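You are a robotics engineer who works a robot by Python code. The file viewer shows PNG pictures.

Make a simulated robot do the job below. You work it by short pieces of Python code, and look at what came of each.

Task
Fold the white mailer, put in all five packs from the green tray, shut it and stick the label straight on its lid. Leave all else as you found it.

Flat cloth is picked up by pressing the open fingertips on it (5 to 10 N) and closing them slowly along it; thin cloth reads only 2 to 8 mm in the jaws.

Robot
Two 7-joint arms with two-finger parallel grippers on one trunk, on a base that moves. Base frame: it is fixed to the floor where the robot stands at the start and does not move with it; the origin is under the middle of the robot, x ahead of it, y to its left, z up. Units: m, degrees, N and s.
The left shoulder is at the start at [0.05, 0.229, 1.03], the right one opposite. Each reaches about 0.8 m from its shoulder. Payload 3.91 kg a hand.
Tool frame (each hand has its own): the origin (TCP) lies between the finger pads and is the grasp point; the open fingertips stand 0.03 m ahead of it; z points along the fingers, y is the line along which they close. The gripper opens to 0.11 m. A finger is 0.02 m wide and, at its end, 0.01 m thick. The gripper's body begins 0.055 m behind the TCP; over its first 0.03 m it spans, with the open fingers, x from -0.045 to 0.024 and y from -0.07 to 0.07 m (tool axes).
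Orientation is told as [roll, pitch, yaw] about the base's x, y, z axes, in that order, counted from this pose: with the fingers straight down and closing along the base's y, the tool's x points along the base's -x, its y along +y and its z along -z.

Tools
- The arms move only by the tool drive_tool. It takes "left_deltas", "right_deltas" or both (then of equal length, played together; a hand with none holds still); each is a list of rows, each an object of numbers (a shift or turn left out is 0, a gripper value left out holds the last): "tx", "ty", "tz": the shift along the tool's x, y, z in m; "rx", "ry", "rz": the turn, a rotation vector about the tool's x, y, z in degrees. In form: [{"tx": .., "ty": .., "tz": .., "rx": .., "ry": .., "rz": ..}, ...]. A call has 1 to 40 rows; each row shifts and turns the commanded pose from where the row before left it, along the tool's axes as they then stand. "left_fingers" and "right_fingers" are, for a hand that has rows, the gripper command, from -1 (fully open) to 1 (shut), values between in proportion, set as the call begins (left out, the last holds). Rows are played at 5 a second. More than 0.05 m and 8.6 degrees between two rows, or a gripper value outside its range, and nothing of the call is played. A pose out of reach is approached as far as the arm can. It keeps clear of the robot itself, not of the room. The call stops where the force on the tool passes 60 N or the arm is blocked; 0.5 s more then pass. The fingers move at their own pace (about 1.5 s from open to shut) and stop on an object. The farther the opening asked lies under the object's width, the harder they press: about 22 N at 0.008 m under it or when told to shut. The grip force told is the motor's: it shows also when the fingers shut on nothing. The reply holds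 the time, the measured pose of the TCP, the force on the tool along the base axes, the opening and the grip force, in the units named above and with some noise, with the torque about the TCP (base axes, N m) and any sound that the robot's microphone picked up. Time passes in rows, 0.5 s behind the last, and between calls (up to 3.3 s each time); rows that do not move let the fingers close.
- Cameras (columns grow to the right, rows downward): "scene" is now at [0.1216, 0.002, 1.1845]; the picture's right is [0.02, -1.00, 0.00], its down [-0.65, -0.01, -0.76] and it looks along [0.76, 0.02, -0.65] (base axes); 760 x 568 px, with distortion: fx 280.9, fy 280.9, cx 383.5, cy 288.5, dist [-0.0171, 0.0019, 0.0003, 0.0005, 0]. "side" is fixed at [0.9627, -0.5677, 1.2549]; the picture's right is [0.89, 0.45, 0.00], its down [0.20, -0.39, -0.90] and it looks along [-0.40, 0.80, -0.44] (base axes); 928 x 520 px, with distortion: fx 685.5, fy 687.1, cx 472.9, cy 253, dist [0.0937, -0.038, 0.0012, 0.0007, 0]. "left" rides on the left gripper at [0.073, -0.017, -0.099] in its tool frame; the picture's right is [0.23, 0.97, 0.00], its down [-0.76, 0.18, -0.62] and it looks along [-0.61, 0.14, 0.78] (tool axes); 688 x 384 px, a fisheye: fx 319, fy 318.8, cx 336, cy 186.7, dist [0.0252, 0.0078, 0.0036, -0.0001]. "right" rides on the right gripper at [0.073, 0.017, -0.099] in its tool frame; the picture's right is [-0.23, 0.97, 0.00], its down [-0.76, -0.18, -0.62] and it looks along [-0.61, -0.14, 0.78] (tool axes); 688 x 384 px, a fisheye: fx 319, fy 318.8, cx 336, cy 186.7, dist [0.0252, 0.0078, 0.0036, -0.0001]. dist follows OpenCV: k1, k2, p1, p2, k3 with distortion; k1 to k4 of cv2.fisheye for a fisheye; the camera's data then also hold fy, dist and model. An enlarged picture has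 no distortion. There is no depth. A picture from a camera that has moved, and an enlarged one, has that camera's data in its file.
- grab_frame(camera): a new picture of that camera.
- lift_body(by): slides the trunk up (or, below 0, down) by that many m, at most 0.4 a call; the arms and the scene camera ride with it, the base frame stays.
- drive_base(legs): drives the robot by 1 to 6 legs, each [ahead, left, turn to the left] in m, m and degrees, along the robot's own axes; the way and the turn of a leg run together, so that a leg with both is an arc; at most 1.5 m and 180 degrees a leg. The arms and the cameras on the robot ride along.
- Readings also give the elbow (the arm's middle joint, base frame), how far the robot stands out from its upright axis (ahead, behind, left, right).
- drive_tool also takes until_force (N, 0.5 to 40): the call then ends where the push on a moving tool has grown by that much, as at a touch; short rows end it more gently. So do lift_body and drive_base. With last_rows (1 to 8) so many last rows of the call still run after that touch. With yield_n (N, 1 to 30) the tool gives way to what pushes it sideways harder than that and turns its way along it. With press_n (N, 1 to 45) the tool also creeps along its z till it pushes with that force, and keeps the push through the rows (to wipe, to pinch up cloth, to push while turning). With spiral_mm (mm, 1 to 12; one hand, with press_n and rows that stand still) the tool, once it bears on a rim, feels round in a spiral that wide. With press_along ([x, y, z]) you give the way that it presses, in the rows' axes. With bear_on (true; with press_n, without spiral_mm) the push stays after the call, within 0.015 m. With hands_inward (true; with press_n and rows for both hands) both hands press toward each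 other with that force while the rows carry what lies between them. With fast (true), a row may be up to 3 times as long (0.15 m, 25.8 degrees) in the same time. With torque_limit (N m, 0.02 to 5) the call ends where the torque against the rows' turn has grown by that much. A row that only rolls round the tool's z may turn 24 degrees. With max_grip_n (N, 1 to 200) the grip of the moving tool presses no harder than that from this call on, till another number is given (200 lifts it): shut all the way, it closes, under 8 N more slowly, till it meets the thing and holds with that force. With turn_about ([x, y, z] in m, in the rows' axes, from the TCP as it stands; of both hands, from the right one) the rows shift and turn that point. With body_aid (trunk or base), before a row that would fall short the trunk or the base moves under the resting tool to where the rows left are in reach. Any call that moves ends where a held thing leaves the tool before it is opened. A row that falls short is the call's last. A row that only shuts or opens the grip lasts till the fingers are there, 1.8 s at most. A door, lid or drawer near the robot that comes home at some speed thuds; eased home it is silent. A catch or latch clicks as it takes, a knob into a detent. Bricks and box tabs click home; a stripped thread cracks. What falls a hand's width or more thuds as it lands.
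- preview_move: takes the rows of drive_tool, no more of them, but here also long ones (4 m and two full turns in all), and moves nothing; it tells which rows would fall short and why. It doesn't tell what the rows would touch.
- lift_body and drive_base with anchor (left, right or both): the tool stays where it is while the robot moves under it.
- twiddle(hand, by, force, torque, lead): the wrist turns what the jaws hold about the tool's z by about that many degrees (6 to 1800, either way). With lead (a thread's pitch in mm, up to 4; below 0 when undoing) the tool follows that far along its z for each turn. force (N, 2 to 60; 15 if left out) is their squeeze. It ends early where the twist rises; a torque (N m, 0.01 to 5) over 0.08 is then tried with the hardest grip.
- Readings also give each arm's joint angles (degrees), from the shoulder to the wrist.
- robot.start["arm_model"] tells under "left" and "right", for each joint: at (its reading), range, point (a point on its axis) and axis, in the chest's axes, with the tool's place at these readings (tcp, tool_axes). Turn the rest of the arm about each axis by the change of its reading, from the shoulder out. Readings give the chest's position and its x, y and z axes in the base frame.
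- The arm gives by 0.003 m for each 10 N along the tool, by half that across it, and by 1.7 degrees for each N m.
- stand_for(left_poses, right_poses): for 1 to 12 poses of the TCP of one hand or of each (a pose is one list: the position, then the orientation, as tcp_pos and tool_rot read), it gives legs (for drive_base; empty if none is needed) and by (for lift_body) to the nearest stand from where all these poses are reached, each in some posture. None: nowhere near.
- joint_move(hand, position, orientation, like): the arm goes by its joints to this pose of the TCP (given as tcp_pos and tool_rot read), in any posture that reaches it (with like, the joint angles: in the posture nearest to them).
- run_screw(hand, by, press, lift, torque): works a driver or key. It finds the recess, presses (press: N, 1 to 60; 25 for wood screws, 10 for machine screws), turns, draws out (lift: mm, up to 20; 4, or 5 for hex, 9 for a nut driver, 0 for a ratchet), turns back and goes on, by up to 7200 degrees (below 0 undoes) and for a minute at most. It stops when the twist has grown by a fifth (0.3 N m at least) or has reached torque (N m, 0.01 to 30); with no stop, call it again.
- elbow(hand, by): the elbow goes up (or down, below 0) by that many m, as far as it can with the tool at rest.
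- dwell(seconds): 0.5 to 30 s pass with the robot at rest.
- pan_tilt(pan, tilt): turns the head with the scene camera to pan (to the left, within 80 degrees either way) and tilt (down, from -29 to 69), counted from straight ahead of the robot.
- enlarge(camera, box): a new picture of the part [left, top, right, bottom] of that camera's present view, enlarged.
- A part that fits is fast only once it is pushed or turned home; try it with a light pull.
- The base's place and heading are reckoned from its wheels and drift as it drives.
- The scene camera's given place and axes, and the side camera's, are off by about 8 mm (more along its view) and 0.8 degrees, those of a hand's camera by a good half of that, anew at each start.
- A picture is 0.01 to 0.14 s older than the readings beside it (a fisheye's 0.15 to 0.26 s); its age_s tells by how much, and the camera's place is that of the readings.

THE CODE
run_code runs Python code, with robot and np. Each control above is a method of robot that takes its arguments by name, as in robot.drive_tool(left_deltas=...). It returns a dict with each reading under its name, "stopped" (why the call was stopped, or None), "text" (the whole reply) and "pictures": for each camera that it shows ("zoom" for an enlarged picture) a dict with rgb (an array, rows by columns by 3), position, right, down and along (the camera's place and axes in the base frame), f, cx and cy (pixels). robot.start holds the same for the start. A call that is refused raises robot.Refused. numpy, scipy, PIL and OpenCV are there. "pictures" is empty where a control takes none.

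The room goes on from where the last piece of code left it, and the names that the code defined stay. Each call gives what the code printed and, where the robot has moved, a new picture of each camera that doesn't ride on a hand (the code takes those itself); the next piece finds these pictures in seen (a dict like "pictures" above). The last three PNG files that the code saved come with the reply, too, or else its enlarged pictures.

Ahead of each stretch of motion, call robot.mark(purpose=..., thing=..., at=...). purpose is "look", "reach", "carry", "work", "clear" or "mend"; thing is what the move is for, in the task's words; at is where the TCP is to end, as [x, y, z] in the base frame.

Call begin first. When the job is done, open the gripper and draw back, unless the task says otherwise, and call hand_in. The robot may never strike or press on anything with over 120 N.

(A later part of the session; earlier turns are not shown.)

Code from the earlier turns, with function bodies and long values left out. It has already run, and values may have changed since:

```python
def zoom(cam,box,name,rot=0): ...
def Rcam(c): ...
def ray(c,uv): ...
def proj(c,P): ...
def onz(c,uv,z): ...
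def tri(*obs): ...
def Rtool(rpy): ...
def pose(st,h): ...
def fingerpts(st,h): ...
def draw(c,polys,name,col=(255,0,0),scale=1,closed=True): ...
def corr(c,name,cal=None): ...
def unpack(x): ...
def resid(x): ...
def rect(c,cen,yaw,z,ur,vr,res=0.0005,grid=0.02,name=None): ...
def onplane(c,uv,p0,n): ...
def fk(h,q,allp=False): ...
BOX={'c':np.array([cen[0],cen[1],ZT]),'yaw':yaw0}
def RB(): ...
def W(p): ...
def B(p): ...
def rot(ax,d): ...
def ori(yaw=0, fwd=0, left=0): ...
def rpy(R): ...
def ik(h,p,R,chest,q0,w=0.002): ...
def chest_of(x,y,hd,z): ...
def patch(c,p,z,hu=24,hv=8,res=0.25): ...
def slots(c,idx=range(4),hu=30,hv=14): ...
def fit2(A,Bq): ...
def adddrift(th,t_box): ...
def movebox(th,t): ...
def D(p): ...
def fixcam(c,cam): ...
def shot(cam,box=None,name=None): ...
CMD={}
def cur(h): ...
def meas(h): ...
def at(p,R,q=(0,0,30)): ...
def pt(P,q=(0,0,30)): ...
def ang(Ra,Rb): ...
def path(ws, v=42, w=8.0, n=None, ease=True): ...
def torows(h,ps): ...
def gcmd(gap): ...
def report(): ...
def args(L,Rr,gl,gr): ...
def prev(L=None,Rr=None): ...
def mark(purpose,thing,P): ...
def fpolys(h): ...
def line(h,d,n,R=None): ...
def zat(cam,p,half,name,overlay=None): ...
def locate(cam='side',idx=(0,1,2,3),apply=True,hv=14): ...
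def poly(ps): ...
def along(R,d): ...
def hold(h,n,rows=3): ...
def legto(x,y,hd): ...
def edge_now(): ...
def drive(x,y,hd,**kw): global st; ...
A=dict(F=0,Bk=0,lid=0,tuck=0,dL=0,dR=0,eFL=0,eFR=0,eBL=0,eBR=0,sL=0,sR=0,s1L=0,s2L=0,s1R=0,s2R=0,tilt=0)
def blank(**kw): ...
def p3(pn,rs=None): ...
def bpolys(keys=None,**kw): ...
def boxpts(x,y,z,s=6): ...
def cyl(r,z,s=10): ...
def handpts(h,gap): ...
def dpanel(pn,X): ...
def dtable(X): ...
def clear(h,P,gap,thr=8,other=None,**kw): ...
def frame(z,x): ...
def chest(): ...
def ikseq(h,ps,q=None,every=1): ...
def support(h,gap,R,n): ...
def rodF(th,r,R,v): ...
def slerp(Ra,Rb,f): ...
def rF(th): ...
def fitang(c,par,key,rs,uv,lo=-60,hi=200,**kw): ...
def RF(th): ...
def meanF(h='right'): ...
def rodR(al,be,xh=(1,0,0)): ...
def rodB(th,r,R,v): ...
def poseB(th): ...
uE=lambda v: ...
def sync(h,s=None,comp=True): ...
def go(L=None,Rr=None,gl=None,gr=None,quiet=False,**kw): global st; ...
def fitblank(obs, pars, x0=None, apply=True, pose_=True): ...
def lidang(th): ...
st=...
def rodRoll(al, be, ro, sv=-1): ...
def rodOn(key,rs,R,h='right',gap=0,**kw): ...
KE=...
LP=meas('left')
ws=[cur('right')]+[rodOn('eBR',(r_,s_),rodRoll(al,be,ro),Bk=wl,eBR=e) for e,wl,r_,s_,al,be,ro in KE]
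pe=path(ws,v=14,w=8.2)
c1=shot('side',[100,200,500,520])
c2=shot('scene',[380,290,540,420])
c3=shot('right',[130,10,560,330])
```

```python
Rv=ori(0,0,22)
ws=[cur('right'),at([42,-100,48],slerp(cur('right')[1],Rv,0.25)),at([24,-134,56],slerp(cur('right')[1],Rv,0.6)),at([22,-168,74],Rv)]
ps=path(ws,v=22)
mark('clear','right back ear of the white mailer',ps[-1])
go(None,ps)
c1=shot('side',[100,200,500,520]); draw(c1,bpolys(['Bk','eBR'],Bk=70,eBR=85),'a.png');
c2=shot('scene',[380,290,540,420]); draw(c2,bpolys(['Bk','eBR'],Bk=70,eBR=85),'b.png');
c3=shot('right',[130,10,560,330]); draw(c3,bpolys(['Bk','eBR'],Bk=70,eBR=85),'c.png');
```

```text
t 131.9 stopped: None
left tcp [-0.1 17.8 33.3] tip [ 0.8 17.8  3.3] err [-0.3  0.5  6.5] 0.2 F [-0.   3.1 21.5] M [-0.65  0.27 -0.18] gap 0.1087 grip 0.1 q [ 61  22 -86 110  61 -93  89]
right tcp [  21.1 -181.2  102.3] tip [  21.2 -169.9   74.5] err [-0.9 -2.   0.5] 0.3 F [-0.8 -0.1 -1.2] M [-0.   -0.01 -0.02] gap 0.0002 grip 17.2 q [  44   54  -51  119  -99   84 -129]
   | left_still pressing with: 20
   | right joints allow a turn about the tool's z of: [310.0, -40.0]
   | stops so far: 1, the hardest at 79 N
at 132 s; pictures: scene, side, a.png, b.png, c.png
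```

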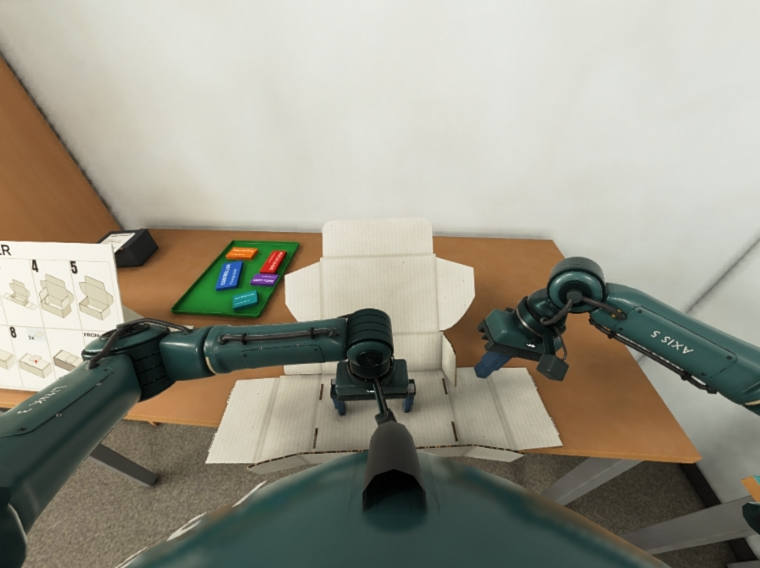

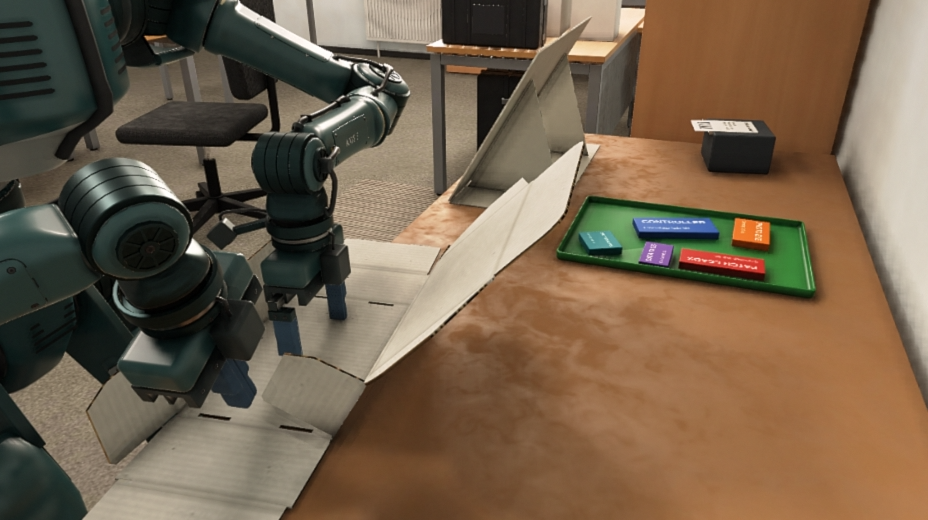

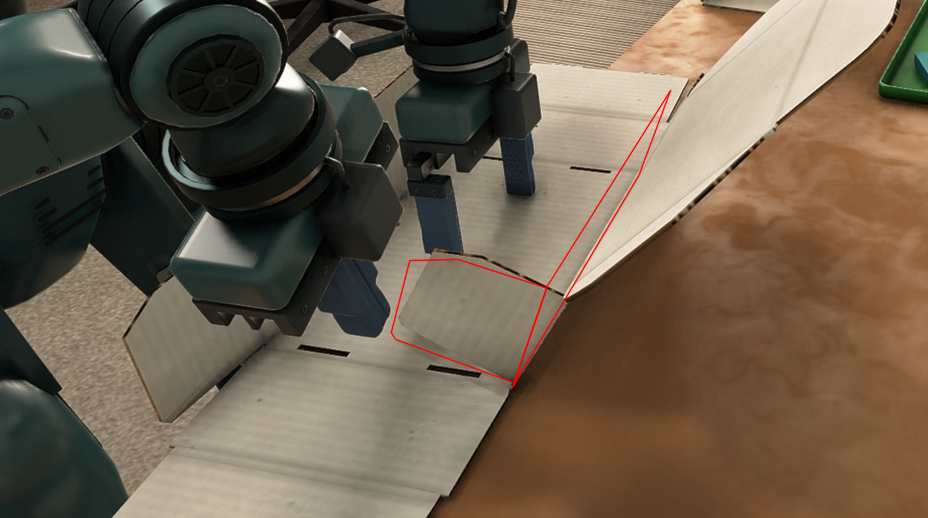

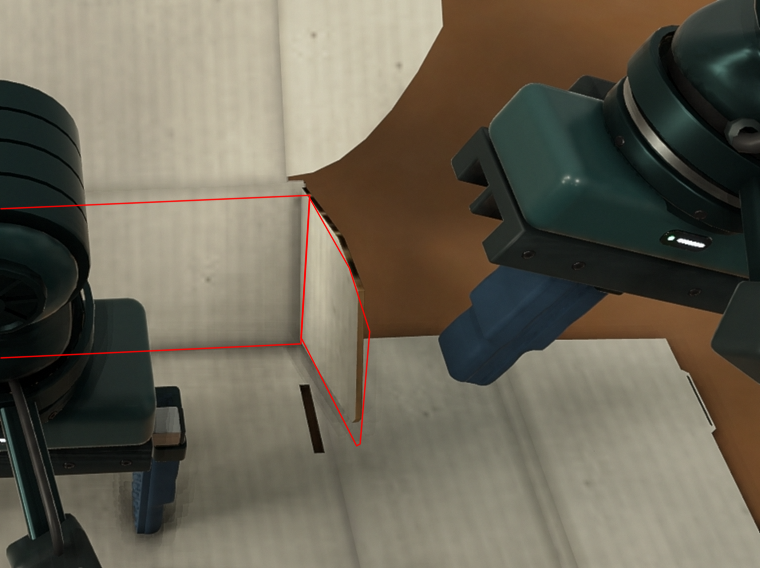

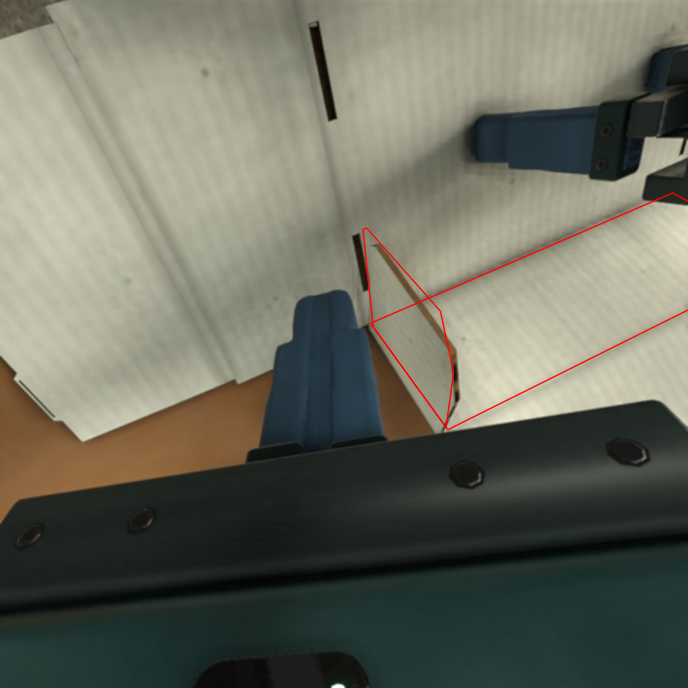

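```python
A.update(Bk=61,eBR=86)
HB=np.array([81,0,1.5])
def pinchB(wall,dv=0,lift=0,du=0):
    P=at([32+du,-124.5+dv,4+lift],ori(0,0,0)); Rt=rot('v',90-wall); return HB+Rt@(P[0]-HB),Rt@P[1]
Pp=pinchB(61,-2.5)
ws=[cur('right'),at([2,-140,84],ori(0,-8,8)),pinchB(68,-4,38,-42),pinchB(62,-3,14,-18),Pp]
ps=path(ws,v=22)
for P in ps: print(np.round(pt(P)),clear('right',P,40,other=(meas('left'),110)))
prev(None,ps+[pinchB(w) for w in(70,80,90)])
```

```text
[  15. -160.   78.] []
[   5. -147.   83.] []
[   2. -137.   84.] []
[   6. -130.   79.] []
[  15. -128.   70.] []
[  26. -128.   54.] []
[  36. -127.   36.] []
[  39. -127.   27.] ['body/lid 5', 'body/dR 1']
preview: every row is in reach
at 132 s; pictures: scene, side
```

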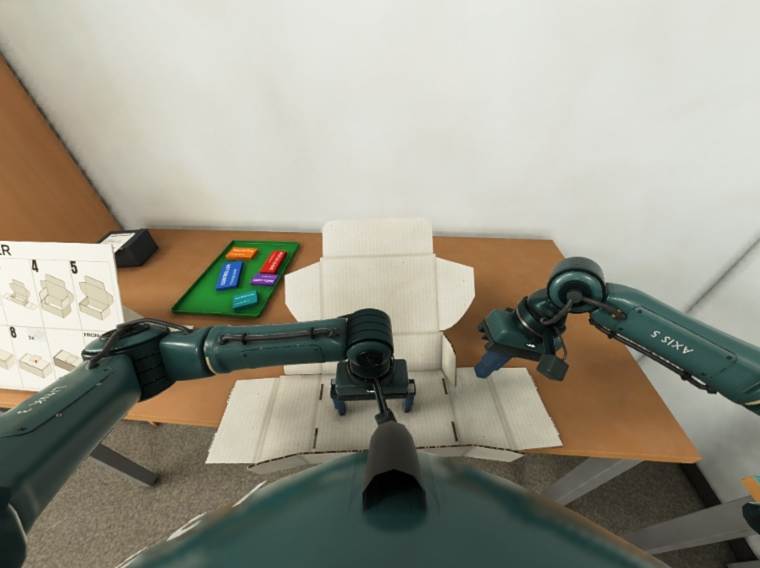

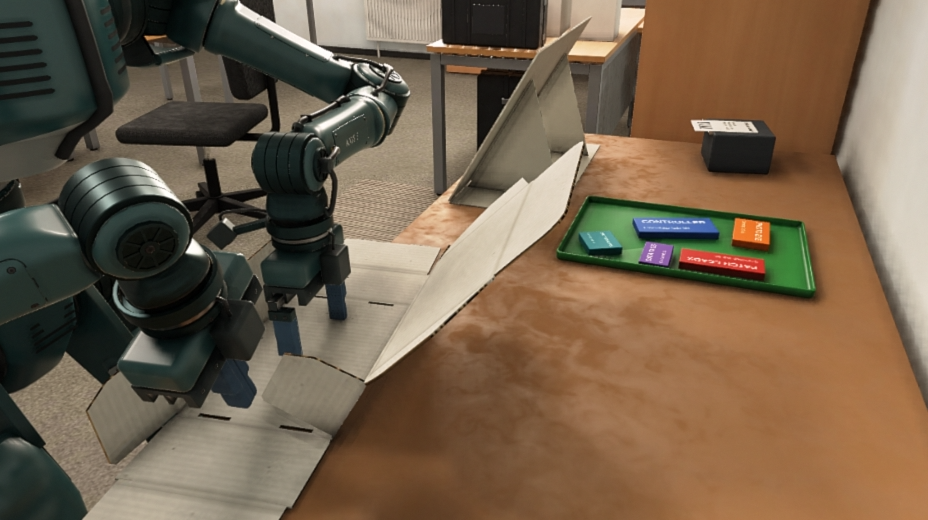

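```python
Pp=pinchB(61,-1.5,1,-4)
ws=[cur('right'),at([0,-140,84],ori(0,-8,8)),pinchB(68,-3,38,-44),pinchB(62,-2,14,-20),Pp]
ps=path(ws,v=20)
mark('reach','right back ear of the white mailer',Pp)
go(None,ps,gr=36)
c1=shot('side',[150,220,480,520],'a.png');
c3=shot('right',[180,60,500,300],'b.png');
```

```text
t 134.0 stopped: None
left tcp [-0.1 17.8 33.3] tip [ 0.8 17.8  3.3] err [-0.3  0.5  6.5] 0.2 F [-0.9  2.6 21.9] M [-0.65  0.24 -0.19] gap 0.1087 grip 0.2 q [ 61  22 -86 110  60 -93  89]
right tcp [  49.2 -127.    56.6] tip [  34.7 -126.9   30.3] err [-1.7 -1.   0.1] 0.2 F [ 0.2 -0.6  0.1] M [-0.01  0.01 -0.01] gap 0.0363 grip 0.1 q [  68   27  -84   83  -85  102 -125]
   | left_still pressing with: 20
   | right joints allow a turn about the tool's z of: [300.0, -40.0]
   | stops so far: 1, the hardest at 79 N
at 134 s; pictures: scene, side, a.png, b.png
```

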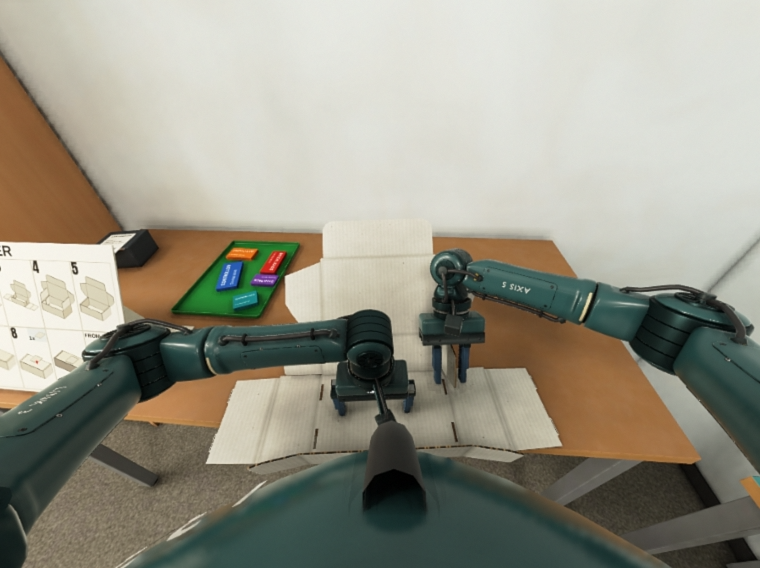

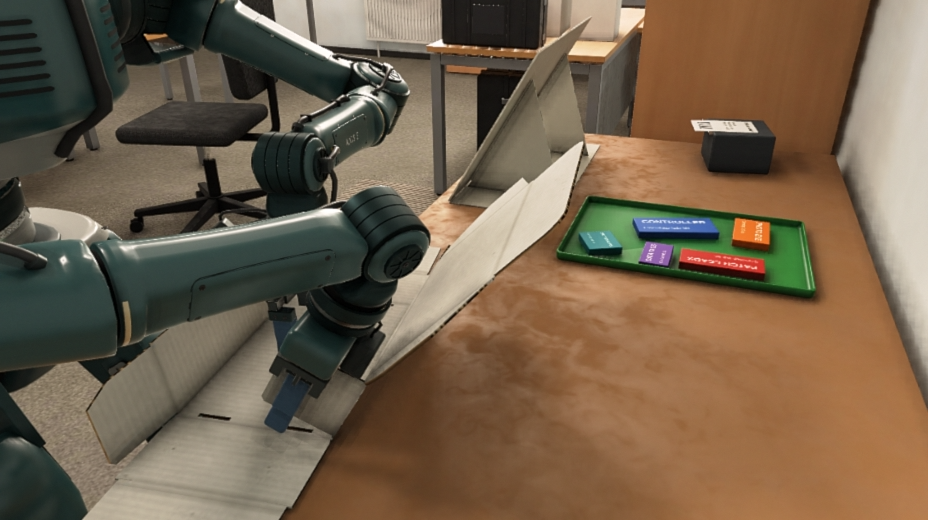

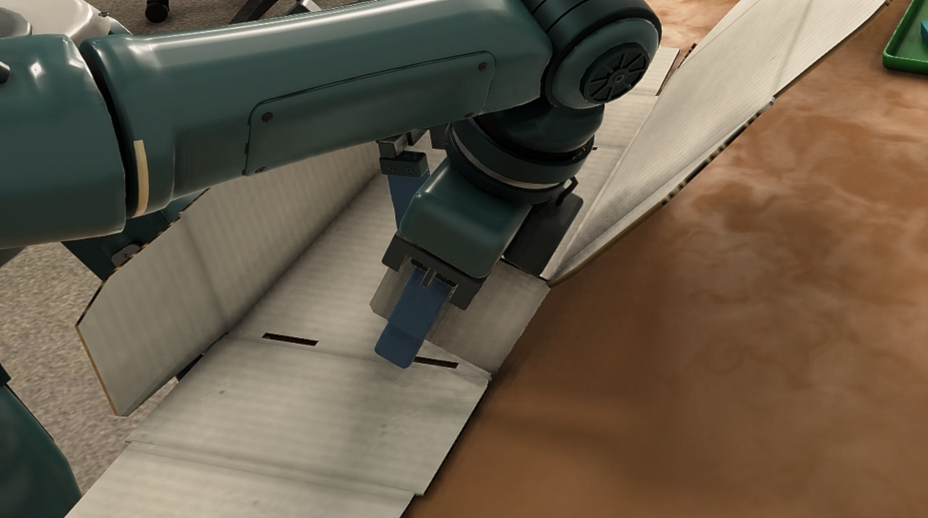

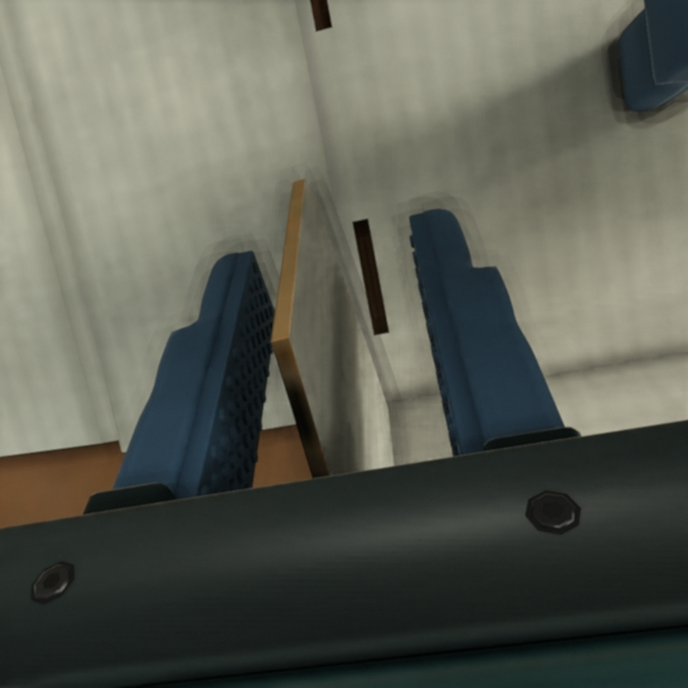

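```python
mark('work','back wall of the white mailer, held upright by its ear',pinchB(90,0,1,-3))
Pp=pinchB(61,0.8,1,-3)
go(None,[Pp]*3,gr=0)
go(None,[pinchB(w,0.8,1,-3) for w in (64,68,73,78,83,87,90,90)])
c1=shot('side',[100,150,520,520]); draw(c1,bpolys(['Bk','eBR','base','F'],Bk=90,eBR=90),'a.png');
c3=shot('right',[180,60,500,300],'b.png');
```

```text
t 134.7 stopped: None
left tcp [-0.1 17.8 33.3] tip [ 0.8 17.8  3.3] err [-0.3  0.5  6.5] 0.2 F [-1.1  3.4 21.8] M [-0.66  0.23 -0.11] gap 0.1087 grip 0.0 q [ 61  22 -86 110  60 -93  89]
right tcp [  50.5 -124.7   55.9] tip [  36.1 -124.6   29.6] err [-1.2 -1.  -0.1] 0.3 F [-0.6 -0.7  0.1] M [-0.03 -0.    0.03] gap 0.0025 grip 21.7 q [  68   26  -84   83  -85  102 -125]
   | left_mean force: [-2.26, 2.82, 22.11]
   | left_still pressing with: 20
   | right_mean force: [-0.04, 0.08, 0.08]
   | right joints allow a turn about the tool's z of: [300.0, -40.0]
   | stops so far: 1, the hardest at 79 N
t 136.6 stopped: None
left tcp [-0.1 17.8 33.3] tip [ 0.8 17.8  3.3] err [-0.3  0.5  6.5] 0.2 F [-1.4  4.1 19.5] M [-0.75  0.19 -0.13] gap 0.1087 grip 0.0 q [ 61  22 -86 110  60 -93  89]
right tcp [  26.6 -123.4   35.3] tip [  26.8 -123.4    5.3] err [-2.4  0.3  0.3] 0.4 F [ 1.1 -1.6  2.3] M [ 0.04 -0.1  -0.06] gap 0.0027 grip 21.9 q [  66   37  -88  112 -113   86 -108]
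   | left_still pressing with: 20
   | right joints allow a turn about the tool's z of: [300.0, -70.0]
   | stops so far: 1, the hardest at 79 N
at 137 s; pictures: scene, side, a.png, b.png
```

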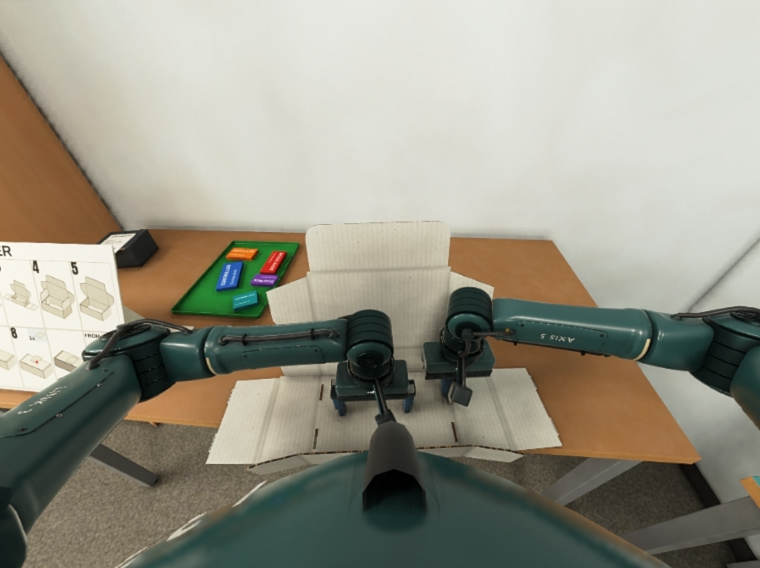

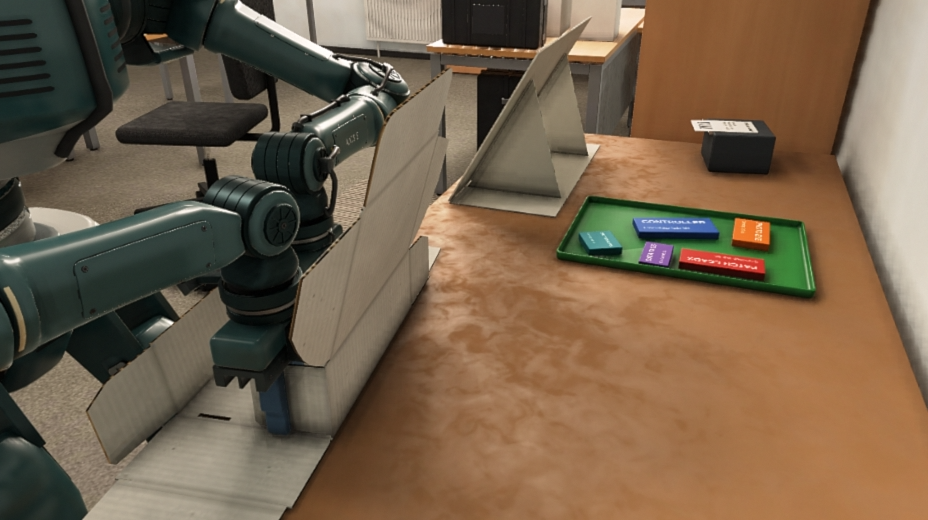

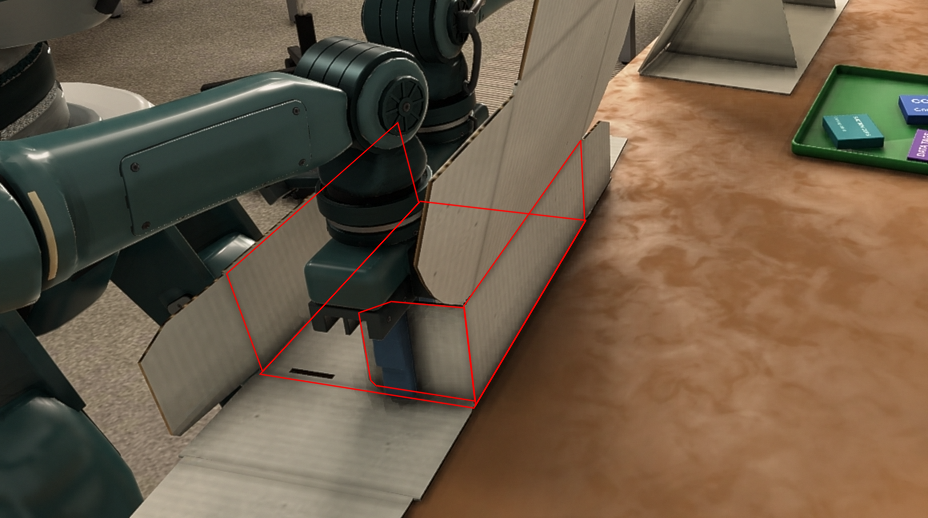

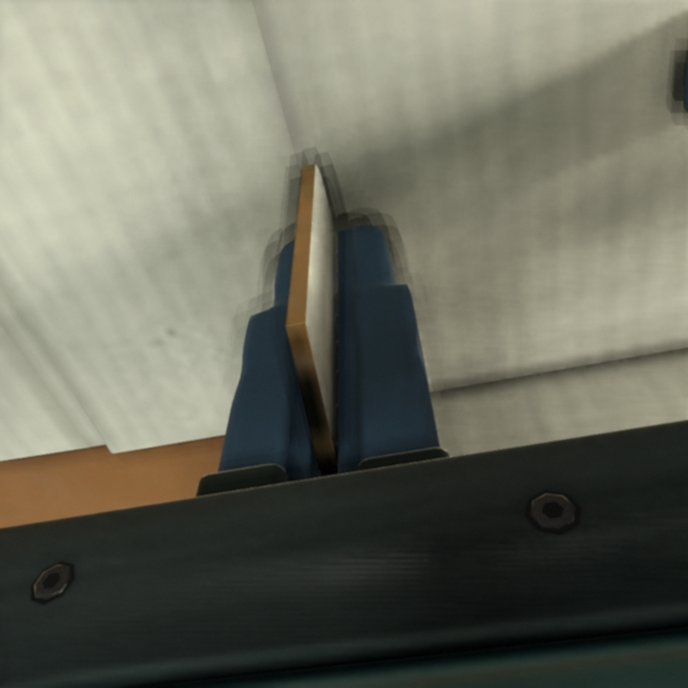

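```python
mark('work','white mailer, held down by its right back ear',at([28,-124.5,3],ori(0)))
hold('right',20,3)
A.update(Bk=91,eBR=90,lid=-14)
STAND=np.array([[0.4276,0.4126,0.8],[0.5748,0.4251,1.062],[0.5205,0.851,1.058],[0.378,0.82,0.8]])
def standclear(h,q,P=None,gap=0):
    cp,cR=chest(); pts=fk(h,q,True)[2]@cR.T+cp; S=D(STAND)
    e1=(S[1]-S[0]); L1=np.linalg.norm(e1); e1/=L1; e2=S[3]-S[0]; e2-=e1*(e2@e1); L2=np.linalg.norm(e2); e2/=L2
    pn=(S[0]*1000,e1,e2,np.array([(0,0),(L1*1000,0),(L1*1000,L2*1000),(0,L2*1000)]))
    X=np.concatenate([np.linspace(pts[1],pts[3],12),np.linspace(pts[3],pts[5],12)])*1000
    d=dpanel(pn,X).min()-58
    if P is not None:
        H=np.concatenate(list(handpts(h,gap).values()))@P[1].T+P[0]; d=min(d,dpanel(pn,BOX['c']*1000+H@RB().T).min())
    return d
def ikseq(h,ps,q=None,every=1,gap=0):
    q=np.array(st[h+'_joint angles']) if q is None else q; dm=1e9
    for i,(p,R) in enumerate(ps):
        q,e=ik(h,W(p),RB()@R,chest(),q); d=standclear(h,q,(p,R),gap) if h=='left' else 999; dm=min(dm,d)
        if i%every==0 or i==len(ps)-1: print(i,np.round(q).astype(int),round(e*1000,1),'stand',round(d))
    print('least to the stand',round(dm)); return q
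RP=meas('right')
def rl(al,be,ro=180): return rodRoll(al,be,ro,sv=1)
p0=cur('left')
wa=[p0,(p0[0]+[0,0,16],ori(0,0,0)),at([5,75,32],rl(0,80)),at([25,175,36],rl(0,56)),at([68,232,32],rl(-8,42)),at([106,214,28],rl(-14,37))]
KL=[(-10,24,60,-15,37),(15,22,60,-12,38),(45,20,60,-5,42),(70,19,60,0,47),(95,18,60,5,53),(122,18,60,12,59),(145,18,60,18,63),(157,18,60,22,65)]
wb=[rodOn('eBL',(r_,s_),rl(al,be),h='left',eBL=e) for e,r_,s_,al,be in KL]
for (e,*_),P in zip(KL,wb): print(e,np.round(pt(P)),clear('left',P,0,other=(RP,3),eBL=e))
pa=path(wa+wb[:1],v=36); pb=path(wb,v=17,ease=False); print(len(pa),len(pb))
for i,P in enumerate(pa): print(np.round(pt(P)),clear('left',P,max(0,110-14*i),other=(RP,3)))
ikseq('left',pa+pb,every=4); prev(pa+pb)
```

```text
t 137.3 stopped: None
left tcp [-0.2 17.8 33.4] tip [ 0.8 17.8  3.4] err [-0.4  0.5  6.6] 0.2 F [ 0.2  2.8 20.5] M [-0.68  0.21 -0.16] gap 0.1088 grip 0.1 q [ 61  22 -86 110  60 -93  89]
right tcp [  27.1 -123.6   34.2] tip [  27.9 -123.6    4.2] err [-1.9  0.1 -0.8] 1.6 F [-6.1 -4.1 16.5] M [-0.08 -0.64 -0.17] gap 0.0026 grip 22.0 q [  66   37  -88  112 -114   85 -107]
   | left_mean force: [-0.88, 2.31, 19.54]
   | left_still pressing with: 20
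   | right_mean force: [-2.11, -3.15, 12.38]
   | right_still pressing with: 20
   | right joints allow a turn about the tool's z of: [300.0, -70.0]
   | stops so far: 1, the hardest at 79 N
-10 [103. 182.  26.] ['f-/eBL 0', 'f+/eBL 0']
15 [ 78. 186.  23.] ['f-/eBL 0', 'f+/eBL 3']
45 [ 47. 176.  21.] ['f-/eBL 0', 'f+/eBL 5']
70 [ 28. 156.  20.] ['f-/eBL 0', 'f+/eBL 7']
95 [ 20. 129.  18.] ['f-/eBL 0', 'f+/eBL 8']
122 [ 23. 104.  18.] ['f-/eBL 0']
145 [34. 84. 19.] ['f-/eBL 0', 'f+/eBL 7']
157 [43. 75. 19.] ['f-/eBL 0', 'f+/eBL 6', 'body/lid 5', 'body/dL 7']
12 12
[ 0. 17. 14.] ['f-/other 10', 'body/other 10']
[ 2. 43. 28.] []
[ 5. 74. 32.] []
[  9. 103.  33.] []
[ 14. 132.  34.] []
[ 21. 161.  35.] []
[ 30. 189.  36.] []
[ 45. 216.  35.] []
[ 67. 232.  32.] []
[ 97. 223.  29.] []
[105. 196.  26.] []
[103. 182.  26.] ['f-/eBL 8']
0 [ 61  21 -84 110  63 -94  89] 0.0 stand 165
4 [ 52  58 -73 122  77 -67  62] 0.0 stand 178
8 [ 42  66 -61  93 121 -66   1] 0.0 stand 16
12 [ 45  56 -62  84 121 -70  -2] 0.0 stand 43
16 [ 40  66 -66 108 109 -50  21] 0.0 stand 101
20 [ 44  59 -70 122  73 -53  68] 0.0 stand 177
23 [ 48  46 -71 120  58 -67  93] 0.0 stand 170
least to the stand 7
preview: every row is in reach
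at 137 s; pictures: scene, side
```

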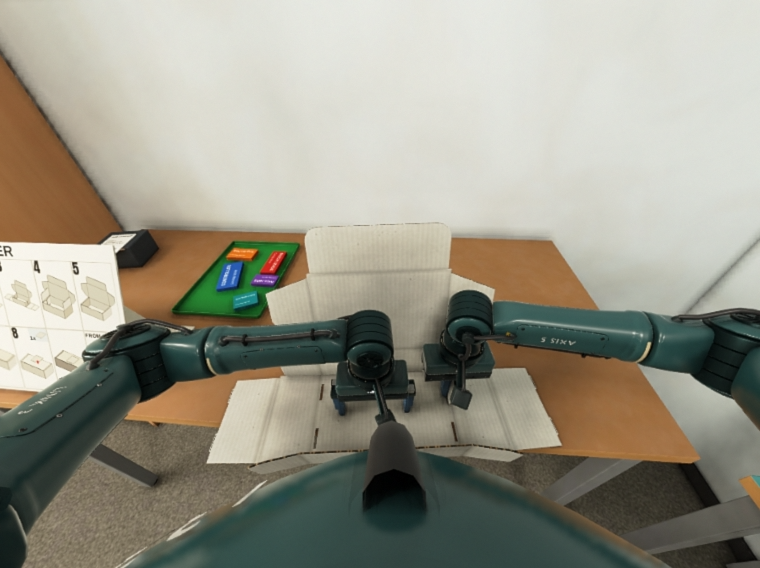

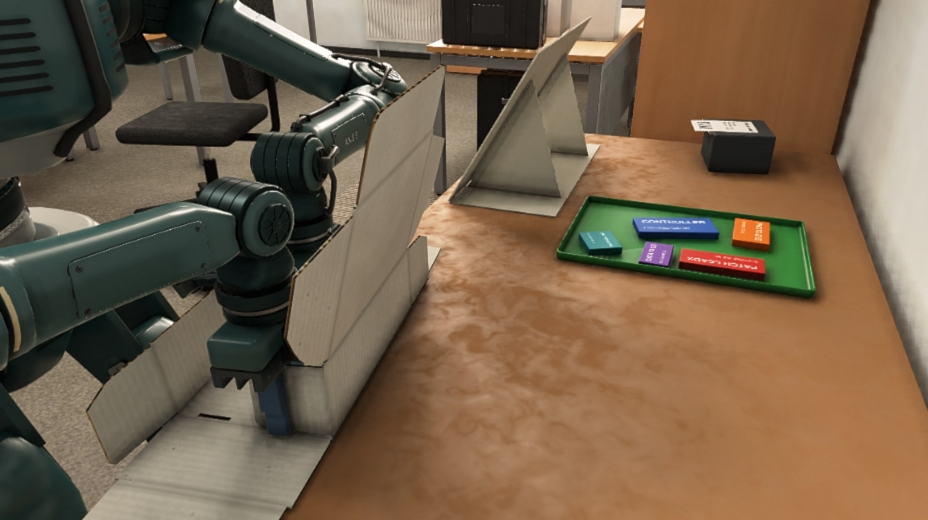

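```python
A.update(Bk=92,lid=-13)
wa=[p0,(p0[0]+[0,4,18],ori(0,0,0)),at([5,75,32],rl(0,82)),at([25,175,34],rl(0,62)),at([68,224,30],rl(-5,53)),at([104,210,26],rl(-12,48))]
KL=[(-12,24,61,-14,46),(15,22,60,-12,45),(45,20,60,-5,47),(70,19,60,0,50),(95,18,60,6,54),(122,18,60,13,59),(143,18,60,20,62),(153,18,60,25,63)]
wb=[rodOn('eBL',(r_,s_),rl(al,be),h='left',eBL=e) for e,r_,s_,al,be in KL]
for (e,*_),P in zip(KL,wb): print(e,np.round(pt(P)),clear('left',P,0,other=(RP,3),eBL=e))
pa=path(wa+wb[:1],v=33); pb=path(wb,v=17,ease=False); print(len(pa),len(pb))
for i,P in enumerate(pa): print(np.round(pt(P)),clear('left',P,max(0,110-14*i),other=(RP,3)))
ikseq('left',pa+pb,every=30)
```

```text
-12 [104. 182.  26.] ['f-/eBL 0', 'f+/eBL 0']
15 [ 78. 186.  23.] ['f-/eBL 0', 'f+/eBL 3']
45 [ 47. 176.  20.] ['f-/eBL 0', 'f+/eBL 5']
70 [ 28. 156.  19.] ['f-/eBL 0', 'f+/eBL 7']
95 [ 20. 129.  17.] ['f-/eBL 0']
122 [ 23. 104.  17.] ['f-/eBL 0']
143 [33. 85. 18.] ['f-/eBL 0', 'f+/eBL 8']
153 [40. 78. 18.] ['f-/eBL 0', 'f+/eBL 7']
12 11
[ 0. 20. 13.] ['f-/other 13', 'body/other 12']
[ 2. 45. 27.] []
[ 5. 73. 32.] []
[  8. 100.  32.] []
[ 13. 128.  33.] []
[ 19. 155.  33.] []
[ 28. 182.  34.] []
[ 42. 207.  33.] []
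[ 65. 224.  30.] []
[ 93. 218.  27.] []
[104. 196.  26.] []
[104. 182.  26.] []
0 [ 61  22 -84 110  63 -94  89] 0.0 stand 164
22 [ 46  48 -70 122  55 -65  97] 0.0 stand 175
least to the stand 42
at 137 s; pictures: none, as the robot has not moved
```

```python
mark('work','left back ear of the white mailer',pb[-1])
go(pa+pb+[pb[-1]]*2,None,gl=0)
c2=shot('scene',[250,290,480,470]); draw(c2,bpolys(['Bk','eBL','base','F'],eBL=150),'a.png');
c3=shot('left',[130,10,560,330]); draw(c3,bpolys(['Bk','eBL','base'],eBL=150),'b.png');
```

```text
t 143.2 stopped: None
left tcp [32.9 93.2 42.8] tip [38.9 81.6 15.8] err [-1.3  3.1 -2. ] 1.6 F [-1.2  0.7  1.1] M [-0.01  0.    0.  ] gap 0.0002 grip 16.9 q [ 48  49 -73 123  54 -65 100]
right tcp [  28.4 -123.5   34.4] tip [  28.9 -123.5    4.4] err [ 0.4 -0.6  5.2] 0.7 F [-3.  -3.6 20.3] M [-0.02 -0.28 -0.07] gap 0.0024 grip 21.9 q [  66   37  -88  112 -114   85 -108]
   | left_mean force: [-0.64, 0.27, 0.52]
   | right_mean force: [-3.45, -4.51, 19.83]
   | right_still pressing with: 20
   | left joints allow a turn about the tool's z of: [320.0, -120.0]
   | stops so far: 1, the hardest at 79 N
at 143 s; pictures: scene, side, a.png, b.png
```

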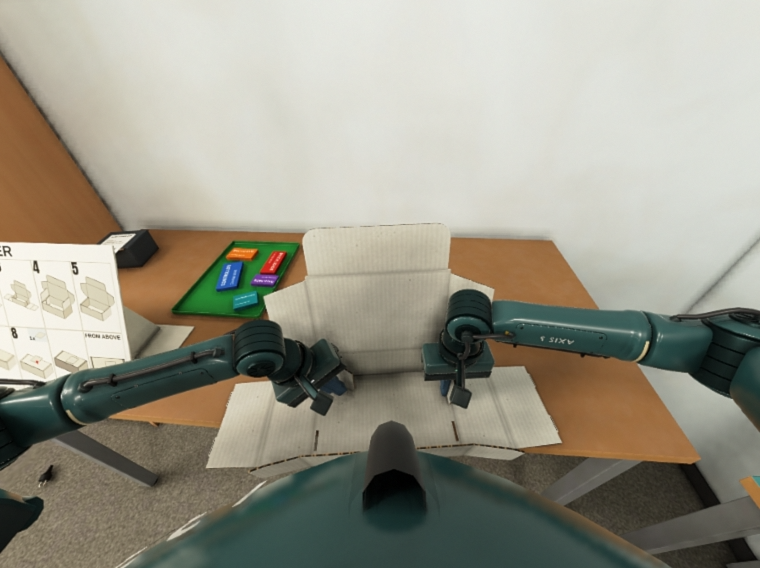

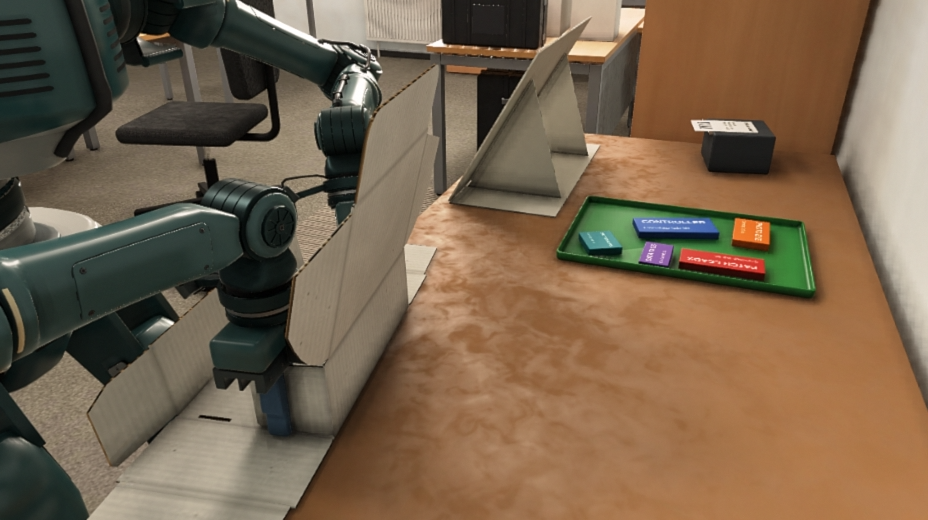

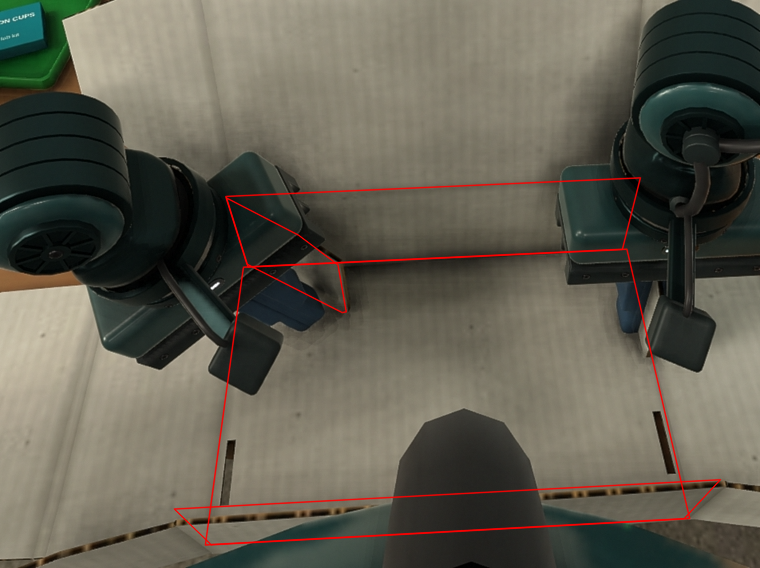

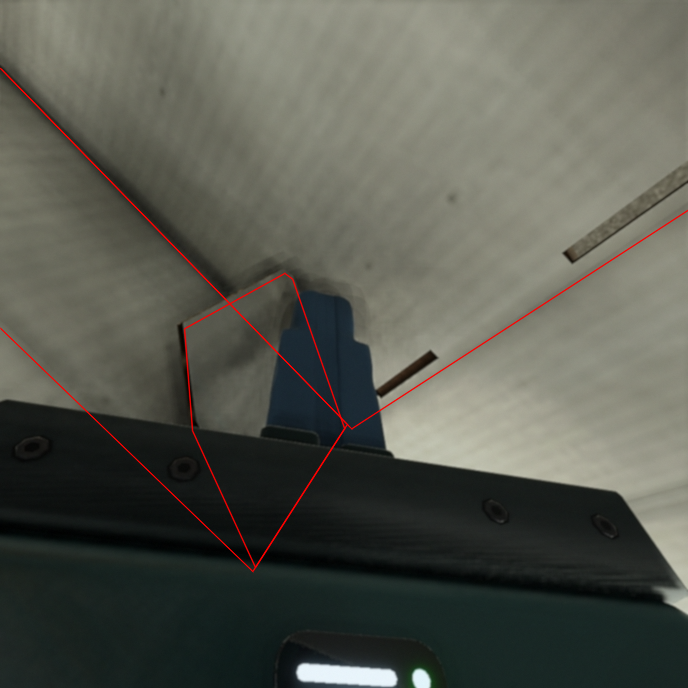

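```python
CMD['left']=pose(st,'left'); A.update(eBL=83,F=82,eFL=-13)
wa=[cur('left'),at([14,104,20],rl(14,61)),at([0,145,22],rl(10,58)),at([-30,200,26],rl(10,52)),at([-85,226,26],rl(12,47)),at([-124,210,22],rl(14,45))]
KF=[(-24,83,20,61,16,45),(10,88,19,60,13,45),(45,90,18,60,5,48),(70,86,17,60,0,52),(95,82,16,60,-6,57),(122,79,15,60,-13,63),(143,78,15,60,-20,67),(155,78,15,60,-25,68)]
wb=[rodOn('eFL',(r_,s_),rl(al,be),h='left',eFL=e,F=wl) for e,wl,r_,s_,al,be in KF]
for (e,wl,*_),P in zip(KF,wb): print(e,np.round(pt(P)),clear('left',P,0,other=(RP,3),eFL=e,F=wl))
pa=path(wa+wb[:1],v=32); pb=path(wb,v=17,ease=False); print(len(pa),len(pb))
for i,P in enumerate(pa): print(np.round(pt(P)),clear('left',P,0,other=(RP,3)))
ikseq('left',pa+pb,every=5); prev(pa+pb)
```

```text
-24 [-119.  176.   17.] ['f-/eFL 0', 'f+/eFL 0']
10 [-85. 186.  20.] ['f-/eFL 0', 'f+/eFL 3']
45 [-49. 177.  20.] ['f-/eFL 0', 'f+/eFL 6']
70 [-31. 157.  22.] ['f-/eFL 0', 'f+/eFL 8']
95 [-24. 129.  26.] ['f-/eFL 0']
122 [-28. 103.  27.] ['f-/eFL 0', 'f+/eFL 8']
143 [-39.  85.  26.] ['f-/eFL 0', 'f+/eFL 7']
155 [-47.  76.  24.] ['f-/eFL 0', 'f+/eFL 6']
11 13
[29. 87. 18.] ['f+/eBL 0']
[ 15. 103.  20.] ['f-/eBL 0', 'f+/eBL 0']
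[  5. 130.  21.] ['f-/eBL 0', 'f+/eBL 0']
[ -5. 158.  23.] []
[-18. 184.  25.] []
[-37. 206.  26.] []
[-62. 221.  26.] []
[-91. 226.  26.] []
[-119.  216.   23.] []
[-122.  189.   19.] ['f-/eFL 7']
[-119.  176.   17.] ['f-/eFL 6']
0 [ 48  51 -73 124  57 -63  94] 0.0 stand 180
5 [ 38  85 -74 129  94 -34  41] 0.0 stand 168
10 [ 33  91 -90 140  59 -13  67] 0.1 stand 243
15 [ 43  81 -81 128  96 -33  36] 0.0 stand 174
20 [ 56  60 -81 125  82 -58  52] 0.0 stand 185
23 [ 60  48 -85 125  77 -69  52] 0.0 stand 171
least to the stand 168
preview: every row is in reach
at 143 s; pictures: scene, side
```

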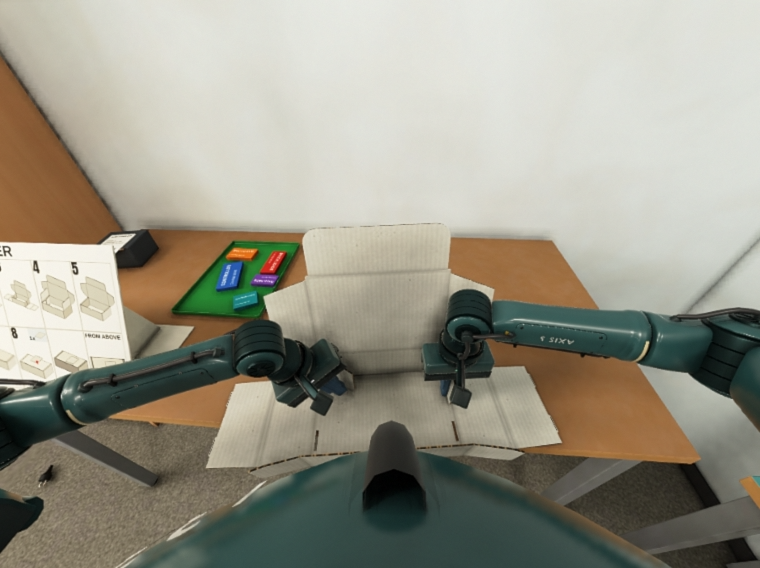

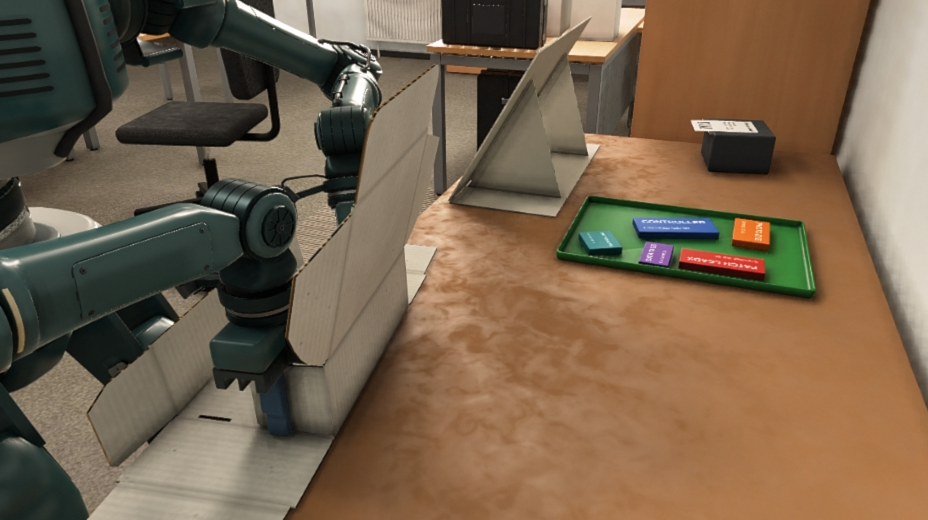

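```python
mark('work','left front ear of the white mailer',pb[-1])
go(pa+pb+[pb[-1]]*2,None)
c2=shot('scene',[250,290,480,470]); draw(c2,bpolys(['Bk','eBL','base','F','eFL'],eFL=152,F=78),'a.png');
c3=shot('left',[130,10,560,330]); draw(c3,bpolys(['F','eFL','base'],eFL=152,F=78),'b.png');
c1=shot('side',[70,200,400,500]); draw(c1,bpolys(['F','base'],F=78),'c.png');
```

```text
t 148.5 stopped: None
left tcp [-41.5  84.3  51. ] tip [-46.3  74.2  23.2] err [ 1.1 -2.  -0.9] 0.3 F [0.3 1.2 1. ] M [0.01 0.01 0.  ] gap 0.0002 grip 16.4 q [ 52  46 -76 124  74 -76  51]
right tcp [  28.9 -122.5   34.4] tip [  29.4 -122.5    4.4] err [0.8 0.5 5.2] 0.7 F [-3.2 -1.5 18.7] M [-0.06 -0.2  -0.27] gap 0.0024 grip 21.4 q [  66   37  -88  111 -114   85 -107]
   | left_mean force: [0.66, 0.45, 0.41]
   | right_mean force: [-2.64, -2.47, 19.48]
   | right_still pressing with: 20
   | left joints allow a turn about the tool's z of: [220.0, -120.0]
   | stops so far: 1, the hardest at 79 N
at 149 s; pictures: scene, side, a.png, b.png, c.png
```

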